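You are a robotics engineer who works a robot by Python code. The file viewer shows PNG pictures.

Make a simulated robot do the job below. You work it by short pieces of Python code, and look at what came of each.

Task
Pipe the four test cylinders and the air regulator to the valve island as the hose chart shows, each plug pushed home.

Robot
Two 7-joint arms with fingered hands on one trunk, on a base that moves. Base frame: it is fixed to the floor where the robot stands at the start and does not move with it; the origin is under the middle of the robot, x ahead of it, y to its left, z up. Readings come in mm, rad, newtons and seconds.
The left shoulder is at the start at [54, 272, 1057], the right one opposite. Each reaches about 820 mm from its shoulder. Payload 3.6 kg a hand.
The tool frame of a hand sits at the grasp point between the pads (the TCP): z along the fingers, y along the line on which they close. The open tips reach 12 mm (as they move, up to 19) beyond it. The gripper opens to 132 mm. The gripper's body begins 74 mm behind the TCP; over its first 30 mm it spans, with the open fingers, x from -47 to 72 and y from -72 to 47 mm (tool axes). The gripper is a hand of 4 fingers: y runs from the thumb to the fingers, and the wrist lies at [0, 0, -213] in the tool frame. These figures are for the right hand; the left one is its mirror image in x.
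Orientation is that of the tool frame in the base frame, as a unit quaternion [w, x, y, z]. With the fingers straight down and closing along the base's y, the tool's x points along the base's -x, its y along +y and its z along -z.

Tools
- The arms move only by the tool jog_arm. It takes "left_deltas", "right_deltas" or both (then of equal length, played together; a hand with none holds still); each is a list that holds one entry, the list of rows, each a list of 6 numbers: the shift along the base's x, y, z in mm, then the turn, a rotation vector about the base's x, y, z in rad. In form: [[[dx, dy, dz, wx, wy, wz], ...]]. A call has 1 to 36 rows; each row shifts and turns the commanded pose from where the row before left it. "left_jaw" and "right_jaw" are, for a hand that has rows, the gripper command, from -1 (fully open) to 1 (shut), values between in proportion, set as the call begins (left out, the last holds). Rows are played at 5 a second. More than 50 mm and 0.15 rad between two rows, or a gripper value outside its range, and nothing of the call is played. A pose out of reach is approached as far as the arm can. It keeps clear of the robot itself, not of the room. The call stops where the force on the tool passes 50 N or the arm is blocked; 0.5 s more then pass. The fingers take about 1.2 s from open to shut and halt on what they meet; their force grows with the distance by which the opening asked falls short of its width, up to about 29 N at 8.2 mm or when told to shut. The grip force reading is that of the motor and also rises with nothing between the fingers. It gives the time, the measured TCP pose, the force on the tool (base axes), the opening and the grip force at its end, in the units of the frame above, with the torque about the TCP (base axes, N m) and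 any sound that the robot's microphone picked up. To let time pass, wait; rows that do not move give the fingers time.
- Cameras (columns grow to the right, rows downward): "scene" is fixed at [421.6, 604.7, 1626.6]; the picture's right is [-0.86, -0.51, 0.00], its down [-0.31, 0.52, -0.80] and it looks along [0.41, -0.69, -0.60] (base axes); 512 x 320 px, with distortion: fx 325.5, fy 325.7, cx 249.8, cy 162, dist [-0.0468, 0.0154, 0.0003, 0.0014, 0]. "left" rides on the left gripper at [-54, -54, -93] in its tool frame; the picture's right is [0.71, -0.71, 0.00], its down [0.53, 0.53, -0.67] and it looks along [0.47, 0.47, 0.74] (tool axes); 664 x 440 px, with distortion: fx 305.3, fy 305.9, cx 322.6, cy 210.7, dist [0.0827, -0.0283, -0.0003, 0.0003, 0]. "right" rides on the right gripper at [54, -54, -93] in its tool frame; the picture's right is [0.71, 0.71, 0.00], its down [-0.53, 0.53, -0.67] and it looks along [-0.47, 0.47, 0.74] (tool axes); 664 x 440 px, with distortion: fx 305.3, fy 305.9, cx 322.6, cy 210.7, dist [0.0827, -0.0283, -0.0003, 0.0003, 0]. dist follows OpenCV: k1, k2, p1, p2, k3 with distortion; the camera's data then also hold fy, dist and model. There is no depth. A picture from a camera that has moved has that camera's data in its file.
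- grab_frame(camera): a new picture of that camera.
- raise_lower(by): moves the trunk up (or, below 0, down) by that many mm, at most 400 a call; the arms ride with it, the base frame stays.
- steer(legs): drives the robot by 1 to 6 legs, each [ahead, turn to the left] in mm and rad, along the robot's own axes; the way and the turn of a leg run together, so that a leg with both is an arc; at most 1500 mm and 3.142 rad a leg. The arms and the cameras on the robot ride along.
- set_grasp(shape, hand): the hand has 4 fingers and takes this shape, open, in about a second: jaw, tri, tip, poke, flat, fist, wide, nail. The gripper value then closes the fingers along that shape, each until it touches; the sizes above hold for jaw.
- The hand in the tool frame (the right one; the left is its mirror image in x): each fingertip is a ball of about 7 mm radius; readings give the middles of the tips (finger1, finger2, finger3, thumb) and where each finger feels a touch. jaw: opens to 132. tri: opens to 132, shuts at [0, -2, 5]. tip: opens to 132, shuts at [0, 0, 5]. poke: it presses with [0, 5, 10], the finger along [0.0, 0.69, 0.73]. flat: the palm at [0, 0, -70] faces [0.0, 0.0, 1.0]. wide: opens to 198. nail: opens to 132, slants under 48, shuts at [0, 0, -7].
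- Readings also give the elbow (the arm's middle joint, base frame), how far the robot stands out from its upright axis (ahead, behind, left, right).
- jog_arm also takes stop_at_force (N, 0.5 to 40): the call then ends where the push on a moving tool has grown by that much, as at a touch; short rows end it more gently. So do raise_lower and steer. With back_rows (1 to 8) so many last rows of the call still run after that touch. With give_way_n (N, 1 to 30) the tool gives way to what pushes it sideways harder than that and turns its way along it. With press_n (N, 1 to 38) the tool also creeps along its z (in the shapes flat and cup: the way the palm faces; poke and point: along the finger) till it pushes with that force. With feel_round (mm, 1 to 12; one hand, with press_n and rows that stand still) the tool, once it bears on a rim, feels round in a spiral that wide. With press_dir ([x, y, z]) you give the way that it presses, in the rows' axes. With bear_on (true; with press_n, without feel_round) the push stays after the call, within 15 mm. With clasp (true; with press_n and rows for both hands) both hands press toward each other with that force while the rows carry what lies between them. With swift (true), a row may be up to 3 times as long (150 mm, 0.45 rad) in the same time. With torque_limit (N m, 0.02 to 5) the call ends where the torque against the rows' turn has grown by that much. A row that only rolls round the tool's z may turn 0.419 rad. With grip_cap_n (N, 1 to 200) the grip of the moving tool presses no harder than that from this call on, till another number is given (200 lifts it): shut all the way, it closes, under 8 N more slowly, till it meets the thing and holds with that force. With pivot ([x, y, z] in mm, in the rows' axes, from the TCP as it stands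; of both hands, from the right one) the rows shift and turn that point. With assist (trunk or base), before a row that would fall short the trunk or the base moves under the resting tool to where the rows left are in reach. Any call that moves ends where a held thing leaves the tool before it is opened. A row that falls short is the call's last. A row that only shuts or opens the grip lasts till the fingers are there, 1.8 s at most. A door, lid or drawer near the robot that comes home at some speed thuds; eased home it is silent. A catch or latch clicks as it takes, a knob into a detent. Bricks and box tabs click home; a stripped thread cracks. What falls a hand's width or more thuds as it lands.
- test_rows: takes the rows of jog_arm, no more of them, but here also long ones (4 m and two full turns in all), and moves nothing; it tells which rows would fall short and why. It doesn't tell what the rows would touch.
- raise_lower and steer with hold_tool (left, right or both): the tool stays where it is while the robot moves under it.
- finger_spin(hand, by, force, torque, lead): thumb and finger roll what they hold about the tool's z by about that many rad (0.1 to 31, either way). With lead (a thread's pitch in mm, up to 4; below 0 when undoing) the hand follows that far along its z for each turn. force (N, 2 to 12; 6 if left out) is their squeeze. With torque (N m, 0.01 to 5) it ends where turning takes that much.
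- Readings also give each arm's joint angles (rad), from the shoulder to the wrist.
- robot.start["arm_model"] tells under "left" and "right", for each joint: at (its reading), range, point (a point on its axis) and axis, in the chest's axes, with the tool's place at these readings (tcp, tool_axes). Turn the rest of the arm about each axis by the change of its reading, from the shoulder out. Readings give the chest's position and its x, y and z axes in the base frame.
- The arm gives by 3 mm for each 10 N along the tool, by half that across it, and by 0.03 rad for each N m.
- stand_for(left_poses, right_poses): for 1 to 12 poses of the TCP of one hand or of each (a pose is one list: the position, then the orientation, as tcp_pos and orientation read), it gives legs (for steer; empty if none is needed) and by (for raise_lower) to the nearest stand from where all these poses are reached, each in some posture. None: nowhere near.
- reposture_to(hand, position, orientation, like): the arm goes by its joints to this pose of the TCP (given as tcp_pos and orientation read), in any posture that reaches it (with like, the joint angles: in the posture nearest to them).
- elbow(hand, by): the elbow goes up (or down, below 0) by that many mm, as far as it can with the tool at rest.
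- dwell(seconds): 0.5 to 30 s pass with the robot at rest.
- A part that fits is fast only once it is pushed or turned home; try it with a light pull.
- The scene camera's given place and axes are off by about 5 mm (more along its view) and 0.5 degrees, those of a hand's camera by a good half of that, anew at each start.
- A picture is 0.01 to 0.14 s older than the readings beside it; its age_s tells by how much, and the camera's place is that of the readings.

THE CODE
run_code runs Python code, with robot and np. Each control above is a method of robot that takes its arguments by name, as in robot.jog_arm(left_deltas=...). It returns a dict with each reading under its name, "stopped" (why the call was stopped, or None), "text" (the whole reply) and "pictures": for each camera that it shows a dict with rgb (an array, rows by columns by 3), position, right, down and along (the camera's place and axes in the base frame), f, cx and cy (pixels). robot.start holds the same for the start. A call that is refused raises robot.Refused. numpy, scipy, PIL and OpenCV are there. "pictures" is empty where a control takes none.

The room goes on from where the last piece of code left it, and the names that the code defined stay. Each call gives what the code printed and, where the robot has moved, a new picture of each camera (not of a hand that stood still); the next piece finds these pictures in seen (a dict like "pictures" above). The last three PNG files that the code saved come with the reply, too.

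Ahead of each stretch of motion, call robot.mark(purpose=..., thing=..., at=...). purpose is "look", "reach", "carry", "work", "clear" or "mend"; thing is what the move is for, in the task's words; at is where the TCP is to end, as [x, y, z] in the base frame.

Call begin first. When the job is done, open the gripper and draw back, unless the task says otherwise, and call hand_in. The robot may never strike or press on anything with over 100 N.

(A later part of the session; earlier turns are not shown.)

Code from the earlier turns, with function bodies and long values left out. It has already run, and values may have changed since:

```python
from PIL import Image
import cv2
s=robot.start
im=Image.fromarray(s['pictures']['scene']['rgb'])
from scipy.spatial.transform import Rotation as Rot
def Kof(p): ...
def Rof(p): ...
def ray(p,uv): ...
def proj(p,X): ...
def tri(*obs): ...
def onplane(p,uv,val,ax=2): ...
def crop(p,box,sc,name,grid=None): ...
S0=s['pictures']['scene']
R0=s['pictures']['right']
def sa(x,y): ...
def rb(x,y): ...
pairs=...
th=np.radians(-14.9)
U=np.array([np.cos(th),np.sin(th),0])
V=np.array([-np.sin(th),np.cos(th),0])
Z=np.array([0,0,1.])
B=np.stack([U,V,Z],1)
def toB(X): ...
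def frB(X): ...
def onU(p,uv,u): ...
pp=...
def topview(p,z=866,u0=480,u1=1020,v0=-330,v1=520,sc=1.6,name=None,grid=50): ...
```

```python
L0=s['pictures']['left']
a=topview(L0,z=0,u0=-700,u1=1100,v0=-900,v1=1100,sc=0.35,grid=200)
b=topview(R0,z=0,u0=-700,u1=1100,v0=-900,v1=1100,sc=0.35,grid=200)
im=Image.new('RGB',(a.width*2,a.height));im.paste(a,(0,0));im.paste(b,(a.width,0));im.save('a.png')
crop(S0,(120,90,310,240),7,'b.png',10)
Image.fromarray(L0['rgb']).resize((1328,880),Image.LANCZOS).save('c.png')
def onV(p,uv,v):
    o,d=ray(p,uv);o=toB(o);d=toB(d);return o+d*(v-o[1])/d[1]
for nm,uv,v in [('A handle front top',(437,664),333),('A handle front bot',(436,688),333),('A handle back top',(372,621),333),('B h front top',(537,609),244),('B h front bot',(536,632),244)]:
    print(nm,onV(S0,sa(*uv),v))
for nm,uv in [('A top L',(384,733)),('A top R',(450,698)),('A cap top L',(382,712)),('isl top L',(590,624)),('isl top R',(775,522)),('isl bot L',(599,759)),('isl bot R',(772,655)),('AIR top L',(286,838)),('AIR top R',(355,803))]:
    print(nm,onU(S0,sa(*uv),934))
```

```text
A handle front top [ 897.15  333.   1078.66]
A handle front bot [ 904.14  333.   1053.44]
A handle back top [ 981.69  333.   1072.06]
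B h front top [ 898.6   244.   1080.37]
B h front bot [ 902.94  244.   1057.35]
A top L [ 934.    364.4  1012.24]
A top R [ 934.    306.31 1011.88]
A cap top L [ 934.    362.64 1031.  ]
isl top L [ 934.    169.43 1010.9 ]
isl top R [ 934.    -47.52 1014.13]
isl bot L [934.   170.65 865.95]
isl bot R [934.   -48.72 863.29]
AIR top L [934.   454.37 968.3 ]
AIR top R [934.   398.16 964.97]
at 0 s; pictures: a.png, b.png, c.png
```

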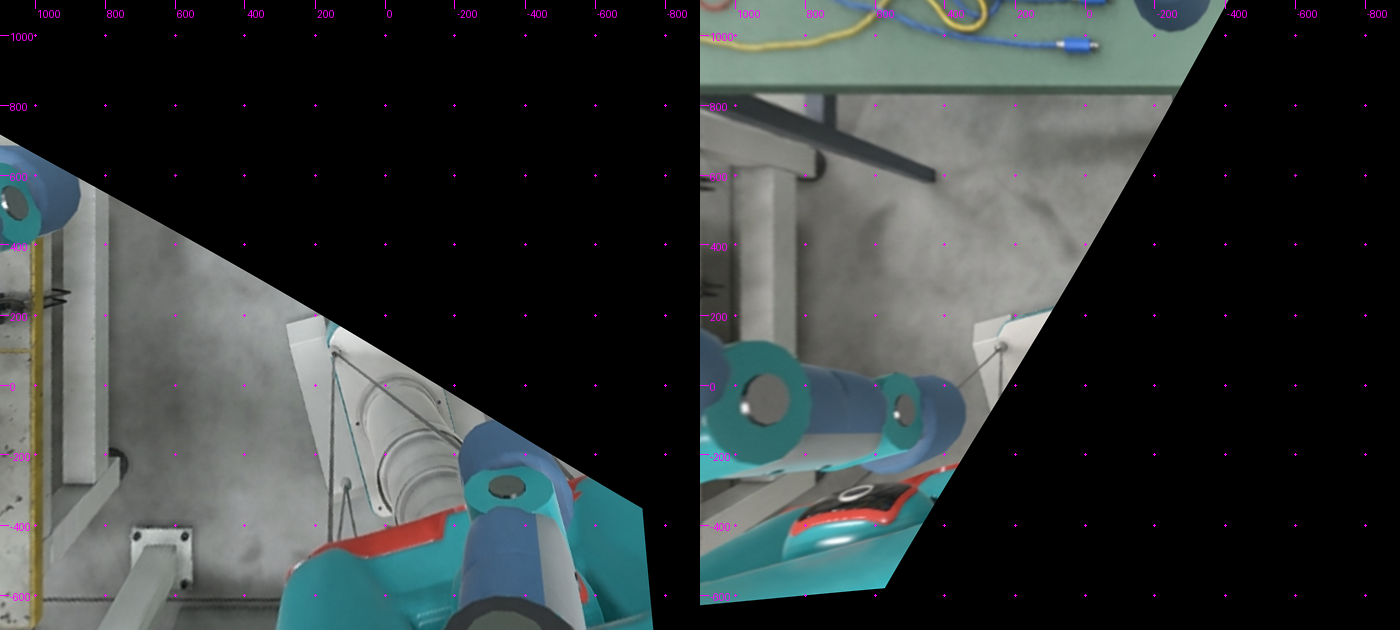

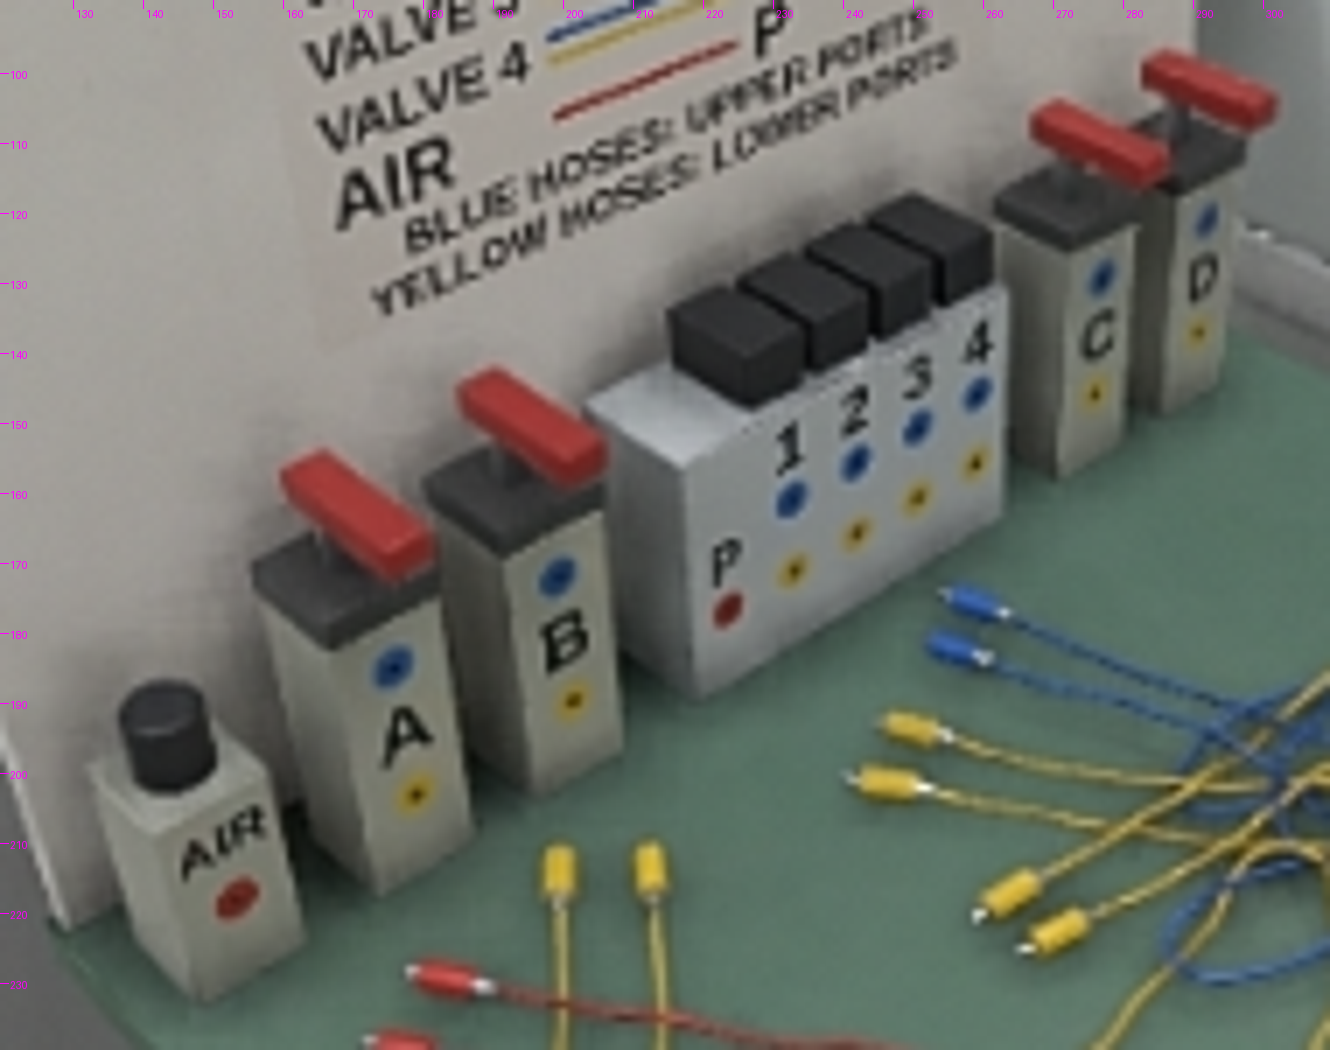

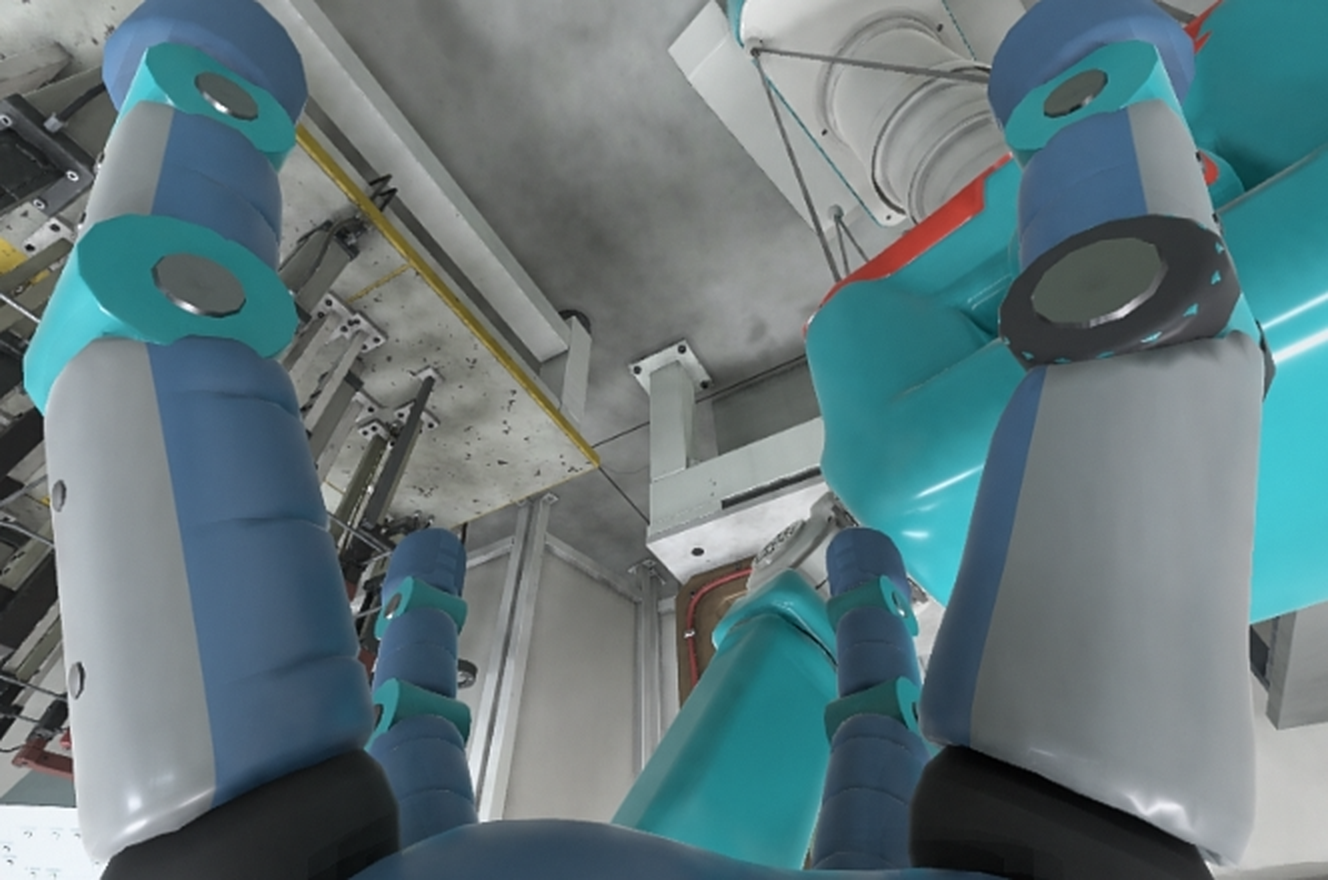

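```python
from scipy.optimize import least_squares
AM=s['arm_model']
def fk(h,q):
    m=AM[h];R=np.eye(3);t=np.zeros(3);pts=[]
    for i in range(7):
        p=np.array(m['point'][i]);ax=np.array(m['axis'][i]);ax=ax/np.linalg.norm(ax)
        pts.append(R@p+t)
        Ri=Rot.from_rotvec(ax*(q[i]-m['at'][i])).as_matrix()
        t=R@(p-Ri@p)+t;R=R@Ri
    return R@np.array(m['tcp'])+t,R@np.array(m['tool_axes']).T,pts
def q2R(q): return Rot.from_quat([q[1],q[2],q[3],q[0]]).as_matrix()
def R2q(R): q=Rot.from_matrix(R).as_quat();return [q[3],q[0],q[1],q[2]]
Cp=np.array(s['chest position']);Ca=np.array(s['chest axes'])
for h in('left','right'):
    p,R,pts=fk(h,s[h+'_joint angles']);print(Cp+Ca.T@p,Cp+Ca@p,s[h+'_tcp_pos'],Cp+Ca.T@pts[3],s[h+'_elbow']);print(Ca.T@R)
def Rg(h,yaw,al=50,roll=0):
    "tool orientation in bench frame; plug axis at yaw (deg), tool tilted al from vertical"
    y=np.radians(yaw);al=np.radians(al)
    F=np.array([np.cos(y),np.sin(y),0]);L=np.array([-np.sin(y),np.cos(y),0])
    z=np.sin(al)*F-np.cos(al)*Z;a=np.cos(al)*F+np.sin(al)*Z
    if h=='right': x=(-L-a)/2**.5;yy=(L-a)/2**.5
    else: x=(a-L)/2**.5;yy=(-L-a)/2**.5
    return Rot.from_rotvec(F*np.radians(roll)).as_matrix()@np.stack([x,yy,z],1)
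def ik(h,p,R,cp,cR,q0=None,n=8):
    pc=cR.T@(np.array(p)-cp);Rc=cR.T@R;rg=np.array(AM[h]['range']);best=None;rs=np.random.RandomState(0)
    mid=rg.mean(1);half=(rg[:,1]-rg[:,0])/2
    for k in range(n):
        qi=np.clip(q0,rg[:,0]+.01,rg[:,1]-.01) if (q0 is not None and k==0) else mid+half*rs.uniform(-.6,.6,7)
        def f(q):
            P,RR,_=fk(h,q);return np.r_[P-pc,200*Rot.from_matrix(RR@Rc.T).as_rotvec(),1.0*((q-mid)/half)**3]
        r=least_squares(f,qi,bounds=(rg[:,0],rg[:,1]),max_nfev=60)
        if best is None or r.cost<best.cost:best=r
    e=np.linalg.norm(best.fun[:6]);return best.x,e,cp+cR@fk(h,best.x)[2][3]
cR=Ca.T
import time;t0=time.time()
tests=[('right',(652,340,880),90),('right',(593,304,880),80),('right',(731,160,880),88),('right',(840,113,880),18),('right',(920,104,920),0),('right',(920,244,920),0),('right',(920,-213,920),0),('right',(920,-213,996),0),('right',(573,-130,880),-90),('right',(765,-225,880),-78),('right',(678,-230,880),-98),
('left',(849,407,880),30),('left',(890,293,880),-37),('left',(920,427,920),0),('left',(920,148,920),0),('left',(920,17,920),0),('left',(573,-130,880),-90),('left',(765,-225,880),-78)]
for h,p,y in tests:
    q,e,el=ik(h,p,Rg(h,y),np.array([250+21,60,1023+170]),cR,n=3);print(h,p,y,q,round(e,1),el)
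print(time.time()-t0)
```

```text
[ 399.11  125.7  1239.59] [ 350.68  125.7  1307.99] [399.7, 125.0, 1237.7] [ 234.52  316.55 1309.48] [233.5, 317.2, 1308.6]
[[-1. -0.  0.]
 [-0.  1. -0.]
 [-0. -0. -1.]]
[ 340.73 -241.72 1253.61] [ 290.69 -241.72 1310.57] [340.4, -242.5, 1251.4] [ 152.82 -408.05 1321.57] [152.1, -408.3, 1317.9]
[[-1.  0.  0.]
 [ 0.  1.  0.]
 [-0.  0. -1.]]
right (652, 340, 880) 90 [ 1.43 -0.09 -1.5   1.   -1.48  0.44  0.4 ] 0.0 [ 577.75  -89.45 1102.52]
right (593, 304, 880) 80 [ 1.21  0.04 -1.41  1.49 -2.43  0.68  1.27] 0.0 [ 573.82 -143.9  1051.36]
right (731, 160, 880) 88 [ 1.23  0.41 -1.33  1.36 -1.45  0.58  0.15] 0.0 [ 597.35 -254.08 1082.97]
right (840, 113, 880) 18 [ 1.41  0.28 -1.57  1.36 -2.72  0.99  2.33] 0.0 [ 611.83 -197.96 1119.61]
right (920, 104, 920) 0 [ 1.45  0.07 -1.36  0.86  0.5  -1.07 -0.94] 0.0 [ 600.18 -130.68 1121.3 ]
right (920, 244, 920) 0 [ 1.59 -0.39 -1.49  0.19  0.74 -0.76 -1.03] 44.8 [ 527.66   -3.32 1131.18]
right (920, -213, 920) 0 [ 1.05  0.9  -1.09  1.54 -2.65  0.92  1.94] 0.0 [ 543.97 -403.05 1105.15]
right (920, -213, 996) 0 [ 1.21  1.   -1.13  1.64 -2.48  1.    1.93] 0.0 [ 550.76 -414.54 1158.92]
right (573, -130, 880) -90 [ 0.04 -0.4  -0.52  1.88 -1.4  -2.01 -0.91] 26.0 [298.79 -86.95 910.11]
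right (765, -225, 880) -78 [ 0.63 -0.18 -0.05  1.44 -1.03 -1.85 -1.04] 0.0 [ 463.38 -142.58  938.13]
right (678, -230, 880) -98 [ 0.52 -0.33  0.05  1.58 -1.28 -2.01 -0.95] 0.0 [ 427.01 -107.92  931.1 ]
left (849, 407, 880) 30 [ 1.02  0.95 -1.23  1.7   0.33 -1.35 -0.63] 0.0 [ 530.31  537.68 1101.66]
left (890, 293, 880) -37 [ 1.01  0.96 -1.16  1.44 -1.89  0.42  0.86] 0.0 [ 528.11  541.24 1104.  ]
left (920, 427, 920) 0 [ 0.91  1.03 -0.93  1.5  -2.52  0.78  1.7 ] 0.0 [ 505.61  562.93 1103.05]
left (920, 148, 920) 0 [ 1.17  0.43 -1.08  1.33  0.32 -1.17 -1.12] 0.0 [ 591.97  385.11 1074.39]
left (920, 17, 920) 0 [ 1.45  0.07 -1.36  0.87  0.5  -1.07 -0.94] 0.0 [ 600.46  251.77 1121.2 ]
left (573, -130, 880) -90 [ 1.12  0.21 -1.36  1.68 -2.24  0.69  0.93] 0.0 [ 574.31  321.97 1035.43]
left (765, -225, 880) -78 [ 1.5  -0.39 -1.51  0.2  -0.83  0.54 -0.19] 7.8 [ 525.52  130.55 1109.14]
11.538260698318481
at 0 s; pictures: none, as the robot has not moved
```

```python
last={}
def upd(r,show=True):
    global last
    last=r
    if show:
        print('t',r['time_s'],'stopped',r['stopped'])
    return r
robot.mark(purpose='reach',thing='yellow hose plug',at=[620,-300,1250])
r=upd(robot.steer(legs=[[200,0],[82,-0.26]]))
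print(r['text'])
r=upd(robot.raise_lower(by=170,hold_tool='both'))
print(r['text'])
```

```text
t 3.1 stopped None
time_s: 3.1
left_tcp_pos: [699.7, 17.5, 1237.7]
left_orientation: [0.0, 0.129, 0.992, -0.001]
left_wrist_force: [0.3, 0.1, 0.3]
left_torque: [0.03, 0.0, -0.01]
left_grip_width: 132.0
left_finger_force: 0.0
left_shape: jaw
left_fingertips: [[-73.5, -0.1, 5.2], [-0.3, 72.3, 4.6], [73.0, -0.6, 4.9], [-0.2, -73.0, 5.3]]
left_joint angles: [2.58, 0.792, -1.639, 1.084, -0.717, 2.011, -0.635]
left_elbow: [590.5, 244.1, 1307.6]
right_tcp_pos: [549.3, -324.3, 1250.4]
right_orientation: [-0.001, 0.129, 0.992, 0.001]
right_wrist_force: [-0.4, 0.6, -1.1]
right_torque: [-0.02, 0.0, 0.0]
right_grip_width: 131.7
right_finger_force: 0.0
right_shape: jaw
right_fingertips: [[71.4, 0.6, 4.9], [-0.4, 72.0, 4.8], [-72.2, -0.2, 5.0], [0.4, -73.0, 5.2]]
right_joint angles: [2.847, 1.127, -1.965, 1.377, 2.539, -2.012, -0.78]
right_elbow: [324.0, -436.8, 1319.0]
trunk travel left (down, up): [-300.0, 376.0]
robot x, y, heading: [280.5, -0.7, -0.254]
stands out: [481.0, 260.0, 390.0, 487.0]
chest position: [301.3, -7.5, 1023.0]
chest axes: [[0.9623, -0.2545, -0.096], [0.2557, 0.9668, 0.0001], [0.0928, -0.0247, 0.9954]]
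t 6.3 stopped None
time_s: 6.3
left_tcp_pos: [701.2, 16.4, 1235.0]
left_orientation: [0.0, 0.129, 0.992, -0.001]
left_wrist_force: [-0.5, 0.5, 0.0]
left_torque: [-0.02, 0.03, 0.01]
left_grip_width: 132.0
left_finger_force: 0.0
left_shape: jaw
left_fingertips: [[-73.5, -0.1, 5.2], [-0.3, 72.3, 4.6], [73.0, -0.6, 4.9], [-0.2, -73.0, 5.3]]
left_joint angles: [2.316, 0.92, -1.724, 1.655, -0.812, 1.531, -0.492]
left_elbow: [612.5, 292.9, 1442.4]
right_tcp_pos: [549.6, -324.2, 1249.4]
right_orientation: [-0.001, 0.129, 0.992, 0.001]
right_wrist_force: [-0.6, 0.0, -0.3]
right_torque: [0.02, -0.01, -0.01]
right_grip_width: 131.7
right_finger_force: 0.0
right_shape: jaw
right_fingertips: [[71.4, 0.6, 4.9], [-0.4, 72.0, 4.8], [-72.2, -0.2, 5.0], [0.4, -73.0, 5.2]]
right_joint angles: [2.634, 1.274, -2.079, 1.941, 2.409, -1.52, -0.675]
right_elbow: [306.1, -481.8, 1458.1]
trunk travel left (down, up): [-470.0, 206.0]
robot x, y, heading: [280.5, -0.7, -0.254]
stands out: [481.0, 260.0, 441.0, 532.0]
chest position: [286.2, -3.1, 1193.4]
chest axes: [[0.9666, -0.2556, -0.0166], [0.2556, 0.9668, 0.0], [0.0161, -0.0042, 0.9999]]
at 6 s; pictures: scene, right, left
```

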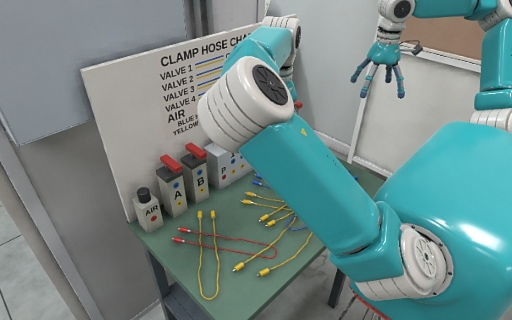

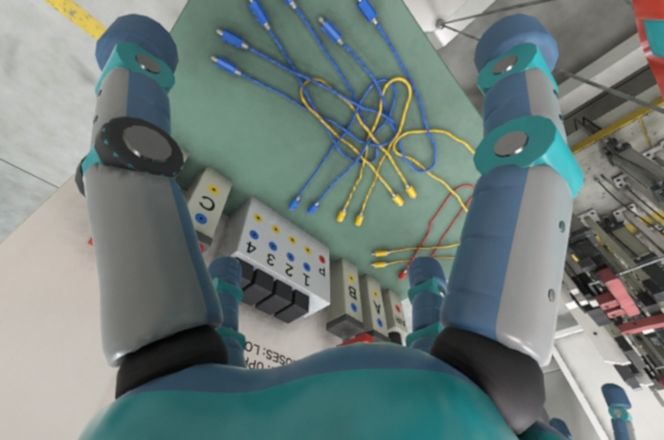

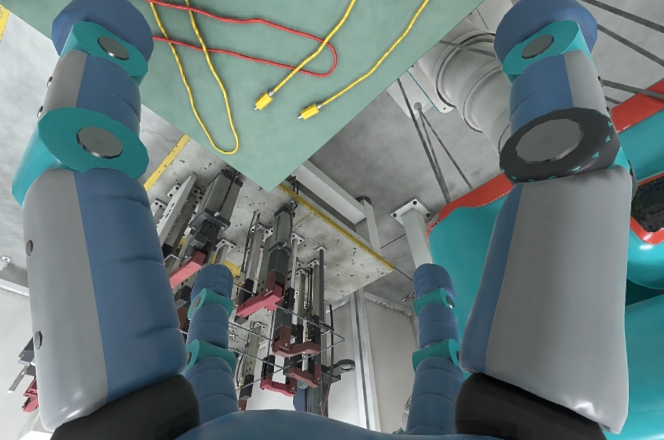

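```python
R1=seen['right'];L1=seen['left'];S1=seen['scene']
topview(R1,z=866,u0=540,u1=940,v0=-280,v1=260,sc=2.6,name='a.png')
crop(R1,(280,60,440,200),8,'b.png',10)
def chest(): return toB(last['chest position']),B.T@np.array(last['chest axes']).T
def pose(h): return toB(last[h+'_tcp_pos']),B.T@q2R(last[h+'_orientation'])
cp,cR=chest();print(cp,cR)
qL,e,el=ik('left',(800,330,1010),Rg('left',0),cp,cR,q0=[1,.9,-1.1,1.5,.4,-1.1,-1],n=1);print(qL,e,el)
qR,e,el=ik('right',(815,105,960),Rg('right',18),cp,cR,q0=[1,.9,-1.1,1.5,.4,-1.1,-1],n=1);print(qR,e,el)
def rows_to(p0,R0_,p1,R1_,step=40,ang=0.12,n=None):
    rv=Rot.from_matrix(R1_@R0_.T).as_rotvec();d=np.array(p1,float)-p0
    if n is None:n=int(max(1,np.ceil(np.linalg.norm(d)/step),np.ceil(np.linalg.norm(rv)/ang)))
    return [list(np.r_[frB(d),frB(rv)]/n) for _ in range(n)]
rr=rows_to(*pose('right'),(815,105,960),Rg('right',18));print(len(rr))
print(robot.test_rows(right_deltas=[rr])['text'])
rl=rows_to(*pose('left'),(800,330,1010),Rg('left',0));print(len(rl))
print(robot.test_rows(left_deltas=[rl])['text'])
```

```text
[ 277.37   70.6  1193.4 ] [[ 1.   -0.    0.02]
 [ 0.    1.    0.  ]
 [-0.02  0.    1.  ]]
[ 0.94  1.12 -0.97  2.18  0.54 -1.32 -1.05] 0.016683503335581277 [ 507.56  588.86 1143.07]
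[ 1.36  0.4  -1.42  1.67  0.49 -1.21 -0.88] 0.0009298436258897062 [ 623.41 -228.04 1147.92]
12
every row is in reach
right fingertips at the last pose, as now bent (base frame): [[788.0, -160.0, 921.0], [782.0, -59.0, 921.0], [848.0, -55.0, 999.0], [854.0, -157.0, 999.0]]
21
every row is in reach
left fingertips at the last pose, as now bent (base frame): [[842.0, 171.0, 971.0], [815.0, 72.0, 971.0], [880.0, 54.0, 1050.0], [906.0, 154.0, 1050.0]]
at 6 s; pictures: scene, a.png, b.png
```

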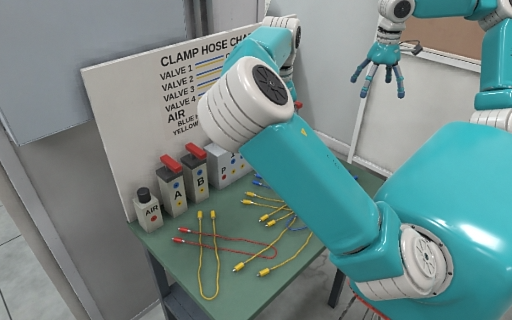

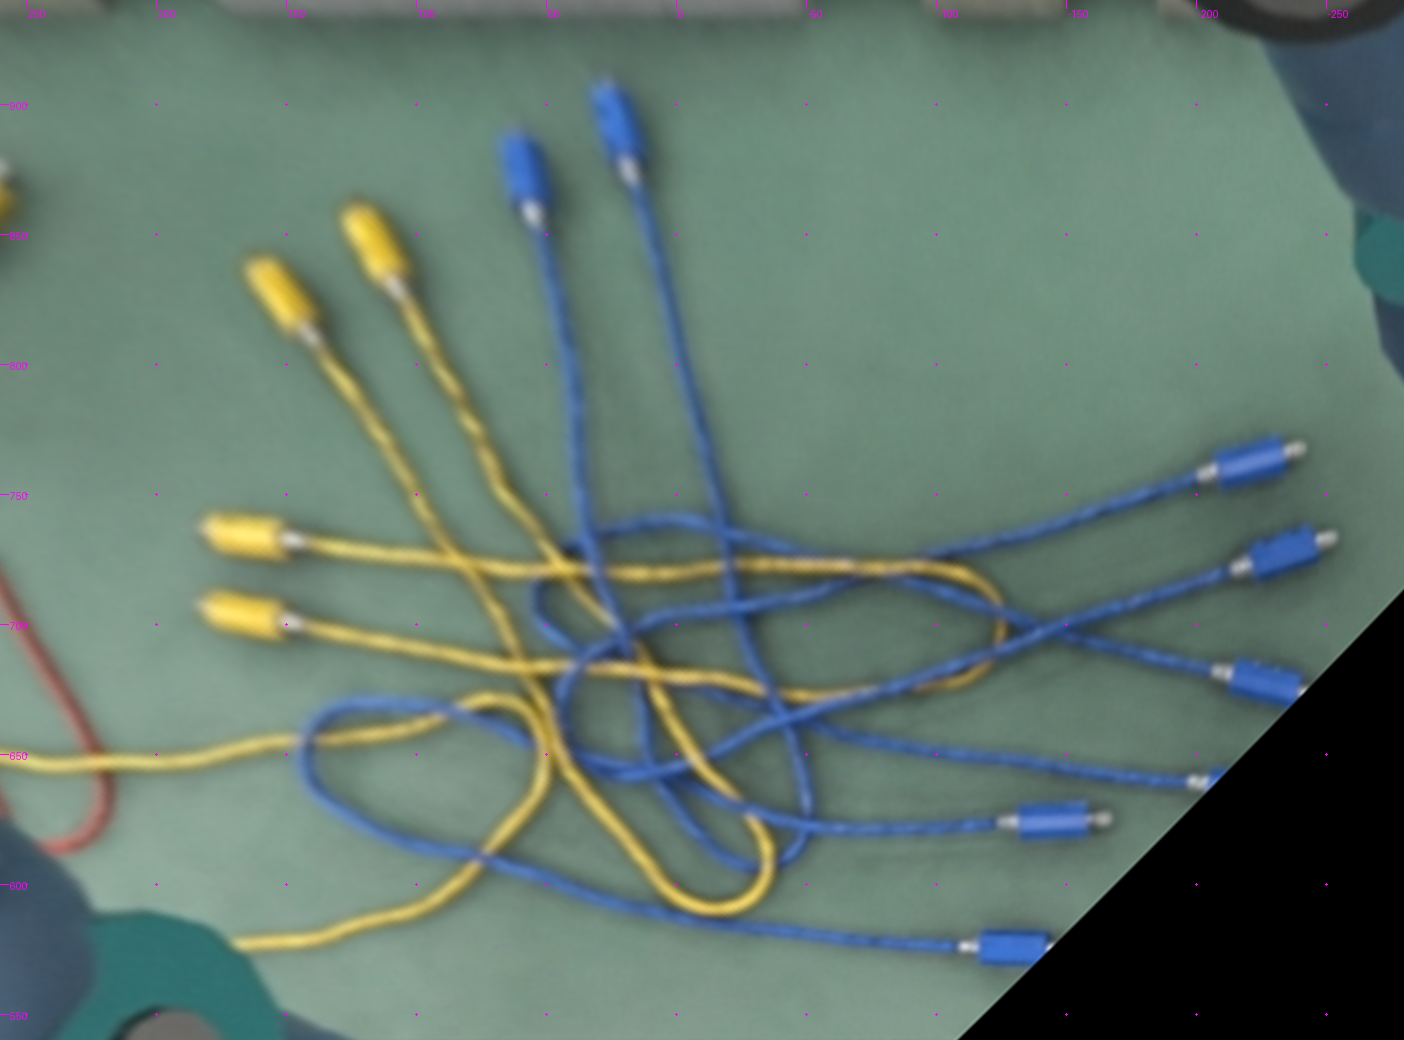

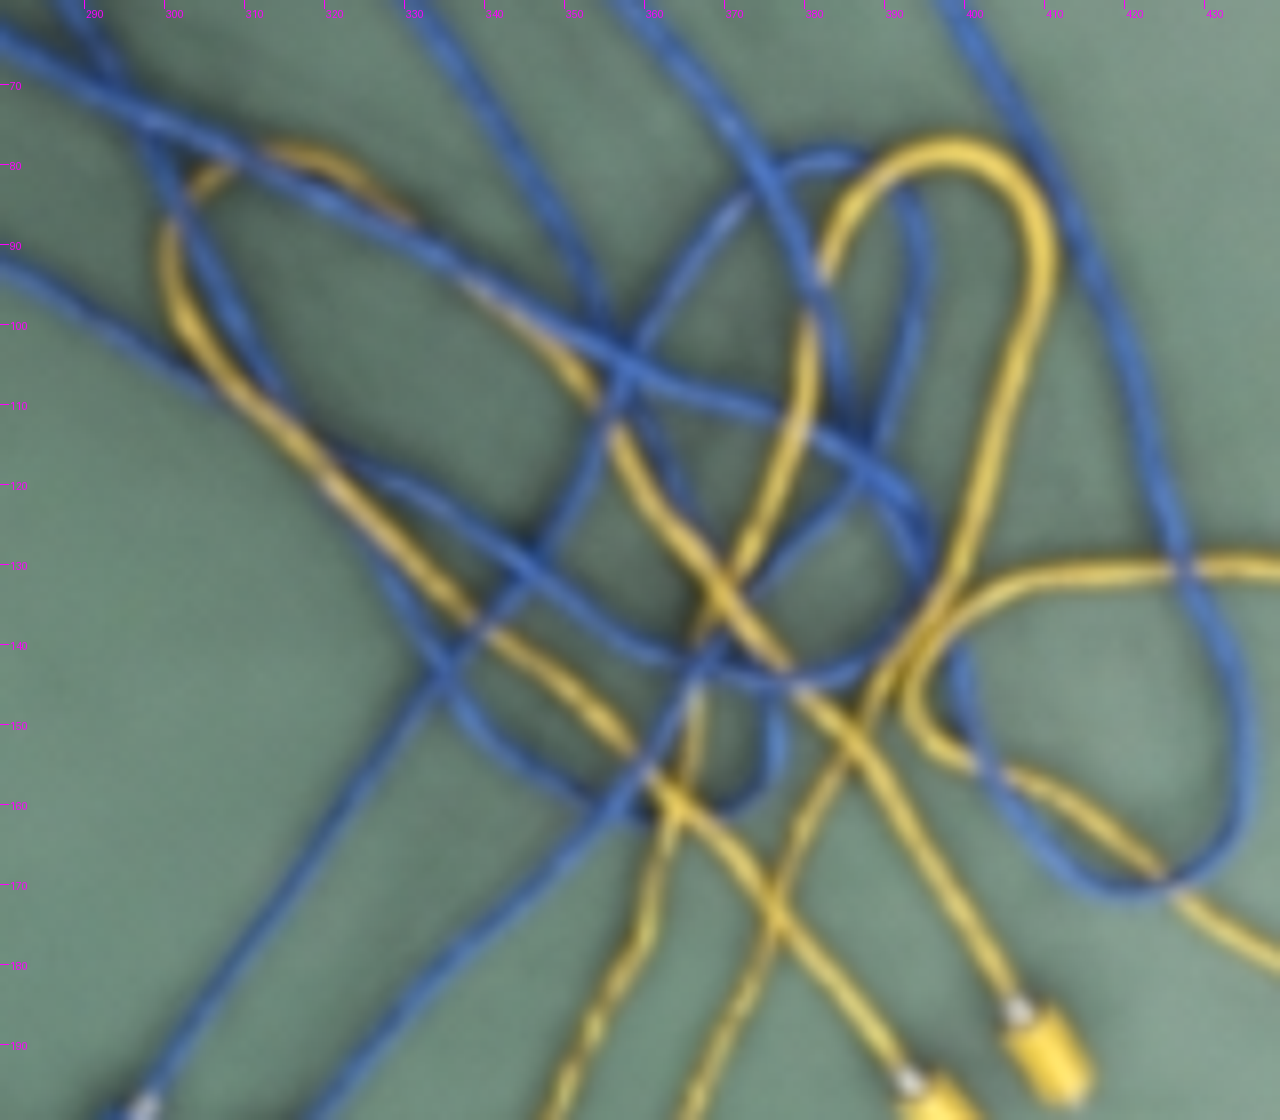

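```python
def jaw_for(w): return float(1-2*w/132)
def mark(purpose,thing,p): robot.mark(purpose=purpose,thing=thing,at=[float(x) for x in frB(p)])
def rep(h):
    p,R=pose(h);print(h,'tcp',p,'F',toB(last[h+'_wrist_force']),'w',last[h+'_grip_width'],'ff',last[h+'_finger_force'],'q',np.array(last[h+'_joint angles']))
mark('reach','red hose plug',(790,330,990))
r=upd(robot.reposture_to(hand='left',position=list(frB((790,330,990))),orientation=R2q(B@Rg('left',0)),like=list(qL)))
rep('left')
mark('reach','yellow hose plug',(828,107,945))
rr=rows_to(*pose('right'),(828,107,945),Rg('right',25))
r=upd(robot.jog_arm(right_deltas=[rr],right_jaw=jaw_for(40)))
print(r['text'])
```

```text
t 11.2 stopped None
left tcp [790.85 329.95 991.  ] F [ 0.32 -0.02 -0.8 ] w 132.0 ff 0.1 q [ 0.89  1.11 -0.99  2.2   0.47 -1.32 -1.02]
t 14.4 stopped None
time_s: 14.4
left_tcp_pos: [849.0, 115.5, 991.1]
left_orientation: [-0.111, 0.785, -0.452, 0.409]
left_wrist_force: [0.1, -0.2, 0.3]
left_torque: [-0.02, 0.02, 0.02]
left_grip_width: 132.0
left_finger_force: 0.0
left_shape: jaw
left_fingertips: [[-73.5, -0.1, 5.2], [-0.3, 72.3, 4.6], [73.0, -0.6, 4.9], [-0.2, -73.0, 5.3]]
left_joint angles: [0.892, 1.11, -0.984, 2.206, 0.48, -1.319, -1.026]
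left_elbow: [636.9, 442.7, 1131.8]
right_tcp_pos: [825.1, -110.0, 945.5]
right_orientation: [0.404, -0.42, 0.802, -0.128]
right_wrist_force: [-0.8, 0.3, -0.5]
right_torque: [0.02, -0.02, 0.06]
right_grip_width: 40.4
right_finger_force: 0.1
right_shape: jaw
right_fingertips: [[25.5, 0.3, 5.2], [-0.2, 26.6, 4.9], [-25.5, -0.6, 5.4], [-0.1, -26.5, 5.2]]
right_joint angles: [1.888, 0.314, -2.107, 1.623, 0.567, -0.703, -0.283]
right_elbow: [557.2, -313.0, 1287.1]
right joints allow a turn about the tool's z of: [5.061, -0.698]
trunk travel left (down, up): [-470.0, 206.0]
robot x, y, heading: [280.5, -0.7, -0.254]
stands out: [585.0, 260.0, 586.0, 345.0]
chest position: [285.5, -4.0, 1192.2]
chest axes: [[0.9666, -0.2557, -0.0167], [0.2557, 0.9668, 0.0], [0.0162, -0.0042, 0.9999]]
at 14 s; pictures: scene, right, left
```

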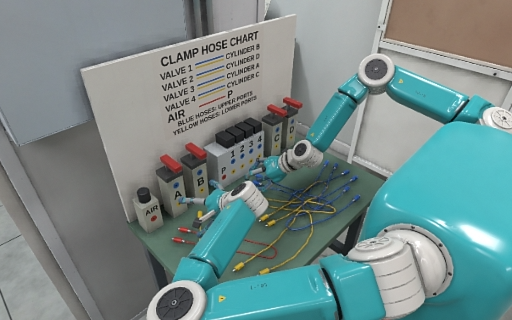

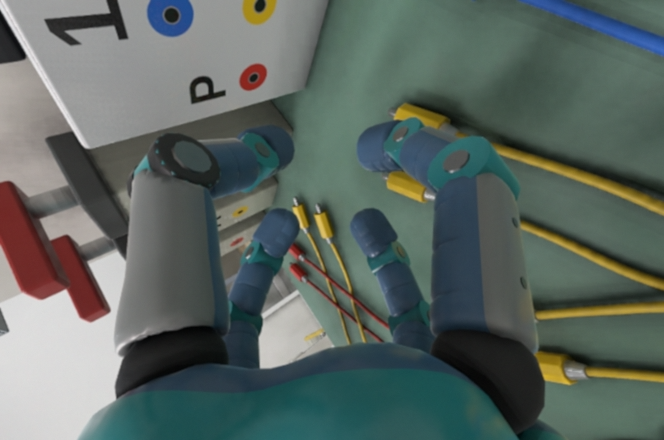

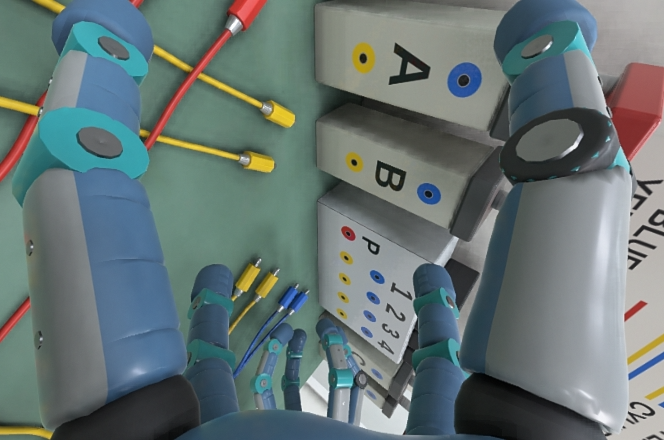

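```python
R2=seen['right'];L2=seen['left'];S2=seen['scene'];st2=dict(last)
crop(R2,(130,0,540,290),3,'a.png',20)
crop(L2,(220,210,440,420),6,'b.png',10)
crop(L2,(210,0,500,220),4,'c.png',10)
rep('right');rep('left')
```

```text
right tcp [825.64 105.86 945.5 ] F [-0.85  0.08 -0.5 ] w 40.4 ff 0.1 q [ 1.89  0.31 -2.11  1.62  0.57 -0.7  -0.28]
left tcp [790.75 329.92 991.1 ] F [ 0.15 -0.17  0.3 ] w 132.0 ff 0.0 q [ 0.89  1.11 -0.98  2.21  0.48 -1.32 -1.03]
at 14 s; pictures: a.png, b.png, c.png
```

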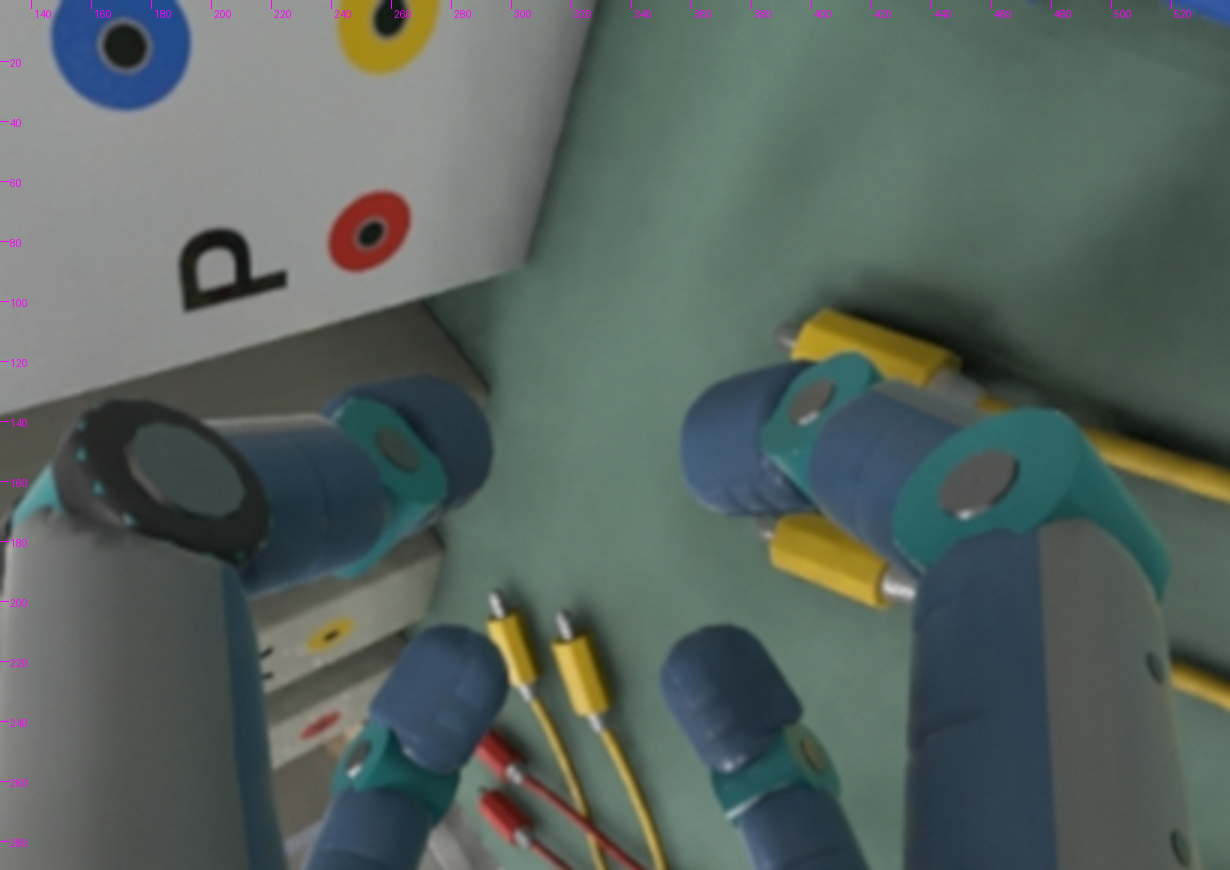

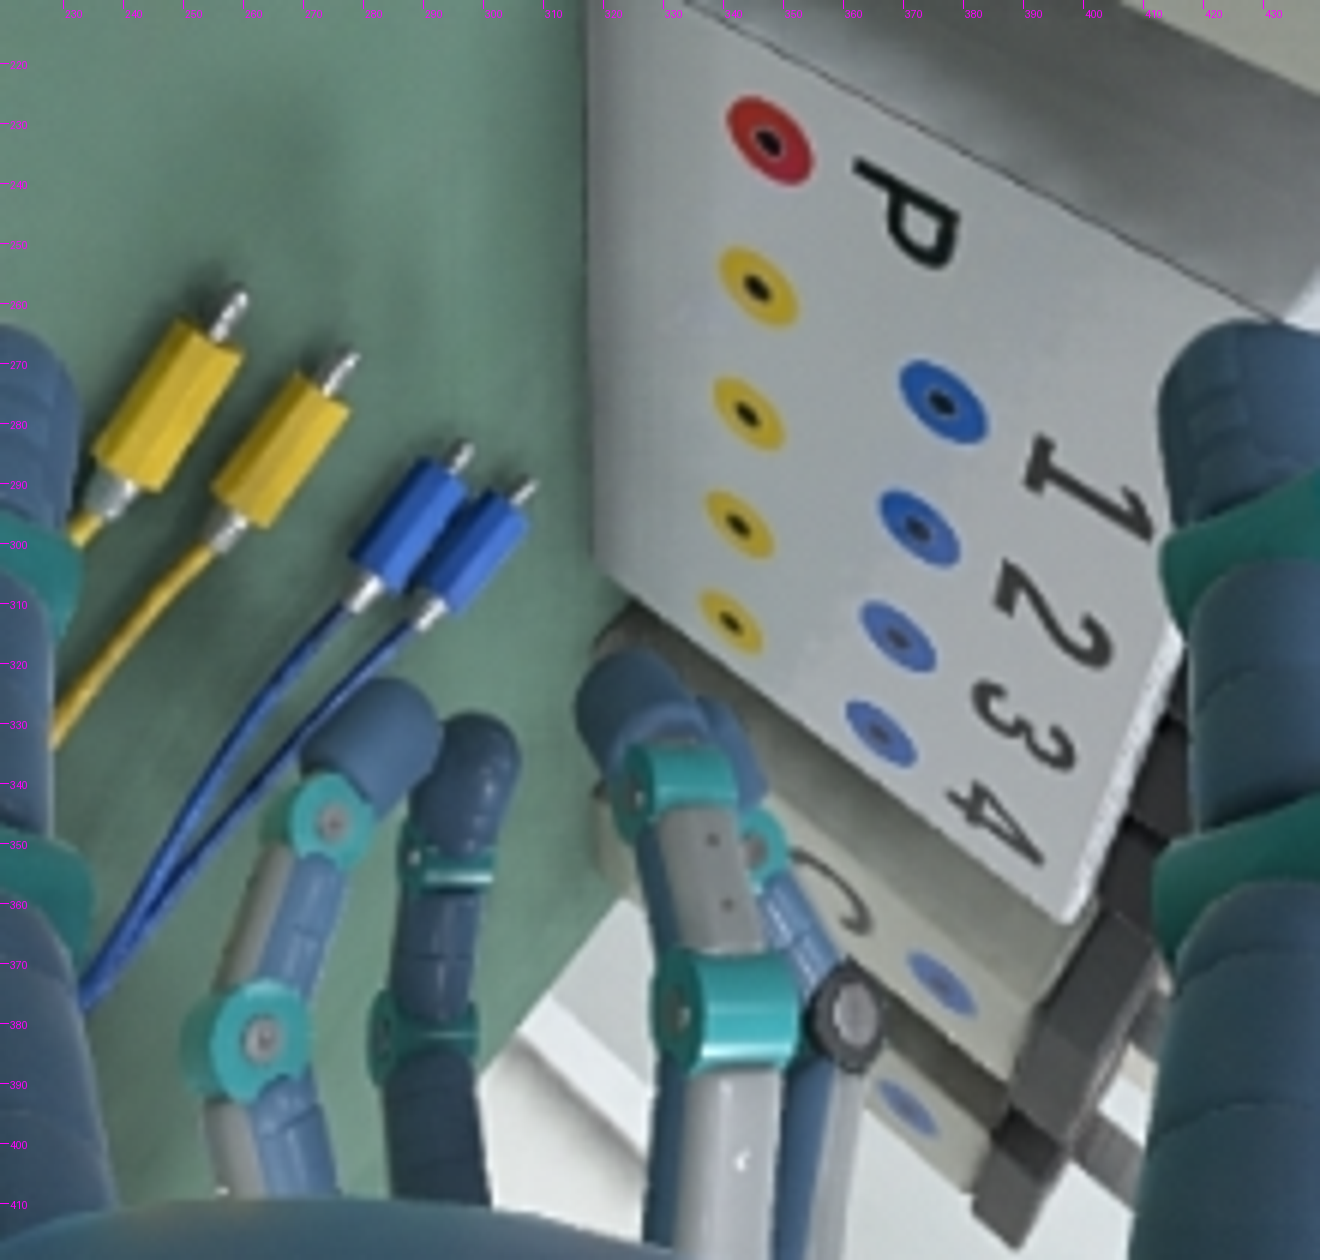

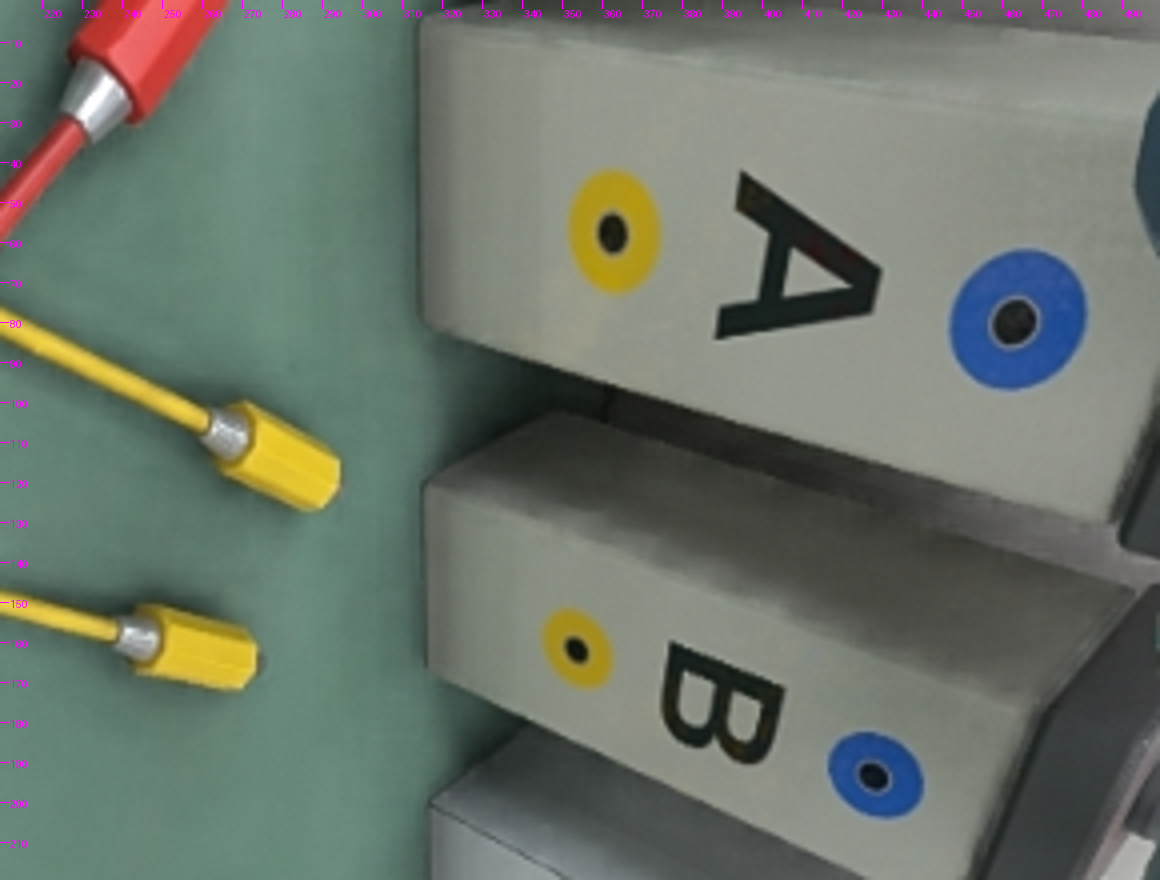

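```python
PORT={'AIR':[934,426.5,910.5],'Ay':[934,334,910.5],'Ab':[934,334,985.5],'By':[934,244,910.5],'Bb':[934,244,985.5],'P':[934,148,910.5]}
for i in range(4):
    PORT[f'{i+1}y']=[934,104-44*i,910.5];PORT[f'{i+1}b']=[934,104-44*i,955]
for k,v in(('C',-123),('D',-213)):
    PORT[k+'y']=[934,v,910.5];PORT[k+'b']=[934,v,985.5]
PORT={k:np.array(v,float) for k,v in PORT.items()}
def colmask(rgb,c):
    f=rgb.astype(float);r,g,b=f[...,0],f[...,1],f[...,2];t=r+g+b+1
    if c=='y': return (np.minimum(r,g*1.15)-b)/t
    if c=='b': return (b-np.maximum(r,g*.8))/t
    return (r-np.maximum(g,b))/t
def pcol(k): return 'r' if k in('AIR','P') else k[-1]
def sample(p,X):
    sh=X.shape[:-1];X=X.reshape(-1,3)
    c=(X-p['position'])@Rof(p); x=c[:,0]/c[:,2];y=c[:,1]/c[:,2];r2=x*x+y*y;k=p['dist']
    g=1+k[0]*r2+k[1]*r2*r2
    xd=x*g+2*k[2]*x*y+k[3]*(r2+2*x*x);yd=y*g+k[2]*(r2+2*y*y)+2*k[3]*x*y
    mx=(p['f']*xd+p['cx']);my=(p['fy']*yd+p['cy']);bad=(c[:,2]<=0)|(r2>2.2);mx[bad]=-9
    return cv2.remap(p['rgb'],mx.reshape(sh).astype('f4'),my.reshape(sh).astype('f4'),cv2.INTER_CUBIC)
from scipy import ndimage as ndi
def findport(p,k,half=22,sc=4):
    P=PORT[k];g=(np.arange(2*half*sc)+.5)/sc-half
    vv,zz=np.meshgrid(P[1]-g,P[2]-g)
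    im=sample(p,frB(np.stack([np.full_like(vv,P[0]),vv,zz],-1)))
    m=colmask(im,pcol(k));hi=np.percentile(m,95);lo=np.median(m)
    if hi-lo<0.08:return None
    lab,n=ndi.label(ndi.binary_fill_holes(m>(hi+lo)/2))
    if n==0:return None
    ar=ndi.sum(np.ones_like(lab),lab,range(1,n+1));j=np.argmax(ar)+1;M=lab==j
    if M[0].any() or M[-1].any() or M[:,0].any() or M[:,-1].any():return None
    v,z=vv[M].mean(),zz[M].mean();ev=np.sqrt(np.linalg.eigvalsh(np.cov(vv[M],zz[M])))*4
    if ev[0]<17 or ev[1]>25 or ev[1]/ev[0]>1.13:return None
    return proj(p,frB((P[0],v,z))),np.array([v,z]),ev
OBS=[]  # (cam, pic, port, uv)
def addobs(cam,p,show=True,skip=()):
    for k in PORT:
        if k in skip: continue
        f=findport(p,k)
        if f is not None:
            OBS.append((cam,p,k,f[0]))
            if show:print(cam,k,f[1]-PORT[k][1:],f[2])
for cam,p in(('scene',S0),('right',R0),('right',R1),('right',R2),('left',L2)): addobs(cam,p);print()
```

```text
scene AIR [-0.5   0.24] [17.52 18.74]
scene Ay [-0.51  0.23] [18.97 19.83]
scene Ab [-0.67 -0.37] [19.29 20.38]
scene By [ 0.36 -0.36] [18.64 20.72]
scene Bb [ 0.68 -0.7 ] [19.25 19.94]
scene 1b [-0.22 -0.46] [18.62 19.22]
scene 2y [ 0.17 -1.05] [18.38 20.77]
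scene 2b [-0.24 -0.29] [18.46 18.51]
scene 3y [ 0.57 -0.92] [18.12 20.4 ]
scene 3b [ 0.08 -0.08] [18.47 19.01]
scene 4y [ 0.22 -0.51] [18.61 20.73]
scene 4b [-0.02 -0.31] [18.03 20.05]
scene Cb [-1.11 -0.85] [19.07 20.83]
scene Db [ 0.   -1.13] [18.01 20.08]

right AIR [1.9  1.77] [17.02 18.03]
right Cy [-0.11 -1.16] [19.41 20.18]
right Cb [-0.34 -1.05] [19.77 19.84]
right Dy [ 0.12 -1.64] [19.76 20.2 ]

right AIR [-1.73  4.21] [18.05 20.38]
right Ab [-1.68  3.34] [18.3  19.81]
right Bb [-1.01  2.94] [18.76 19.59]
right P [-1.43  3.04] [17.04 17.79]
right 1y [-0.96  2.65] [18.95 19.15]
right 1b [-1.02  2.9 ] [18.44 18.91]
right 2y [-0.65  2.52] [18.1  19.27]
right 2b [-0.38  2.59] [18.06 18.46]
right 3y [-0.36  2.3 ] [18.6  19.17]
right 3b [-0.65  2.4 ] [18.38 19.06]
right 4y [-0.16  2.01] [18.56 18.75]
right 4b [-0.14  2.17] [18.43 18.84]
right Cy [-1.28  1.61] [19.52 19.95]
right Cb [-1.52  1.12] [19.45 19.68]

right AIR [ 6.96 -1.63] [19.25 19.77]
right Ay [ 4.98 -1.69] [19.45 20.89]
right P [ 1.89 -2.06] [18.82 19.22]

left Ay [ 0.63 -0.61] [20.36 20.63]
left Ab [0.78 1.81] [20.68 20.74]
left By [-1.71 -0.65] [20.35 20.5 ]
left Bb [-1.54  1.75] [20.5  20.63]
left P [-5.23 -0.76] [19.12 19.94]
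left 1y [-6.4  -0.63] [20.08 20.43]
left 1b [-6.3   1.24] [20.24 20.48]
left 2y [-7.59 -0.63] [19.89 20.25]
left 2b [-7.25  0.99] [20.41 20.46]
left 3y [-8.75 -0.62] [19.85 20.2 ]
left 3b [-8.54  1.14] [20.19 20.4 ]
left 4y [-9.93 -0.7 ] [19.87 20.4 ]
left 4b [-9.68  1.28] [20.01 20.32]
at 14 s; pictures: none, as the robot has not moved
```

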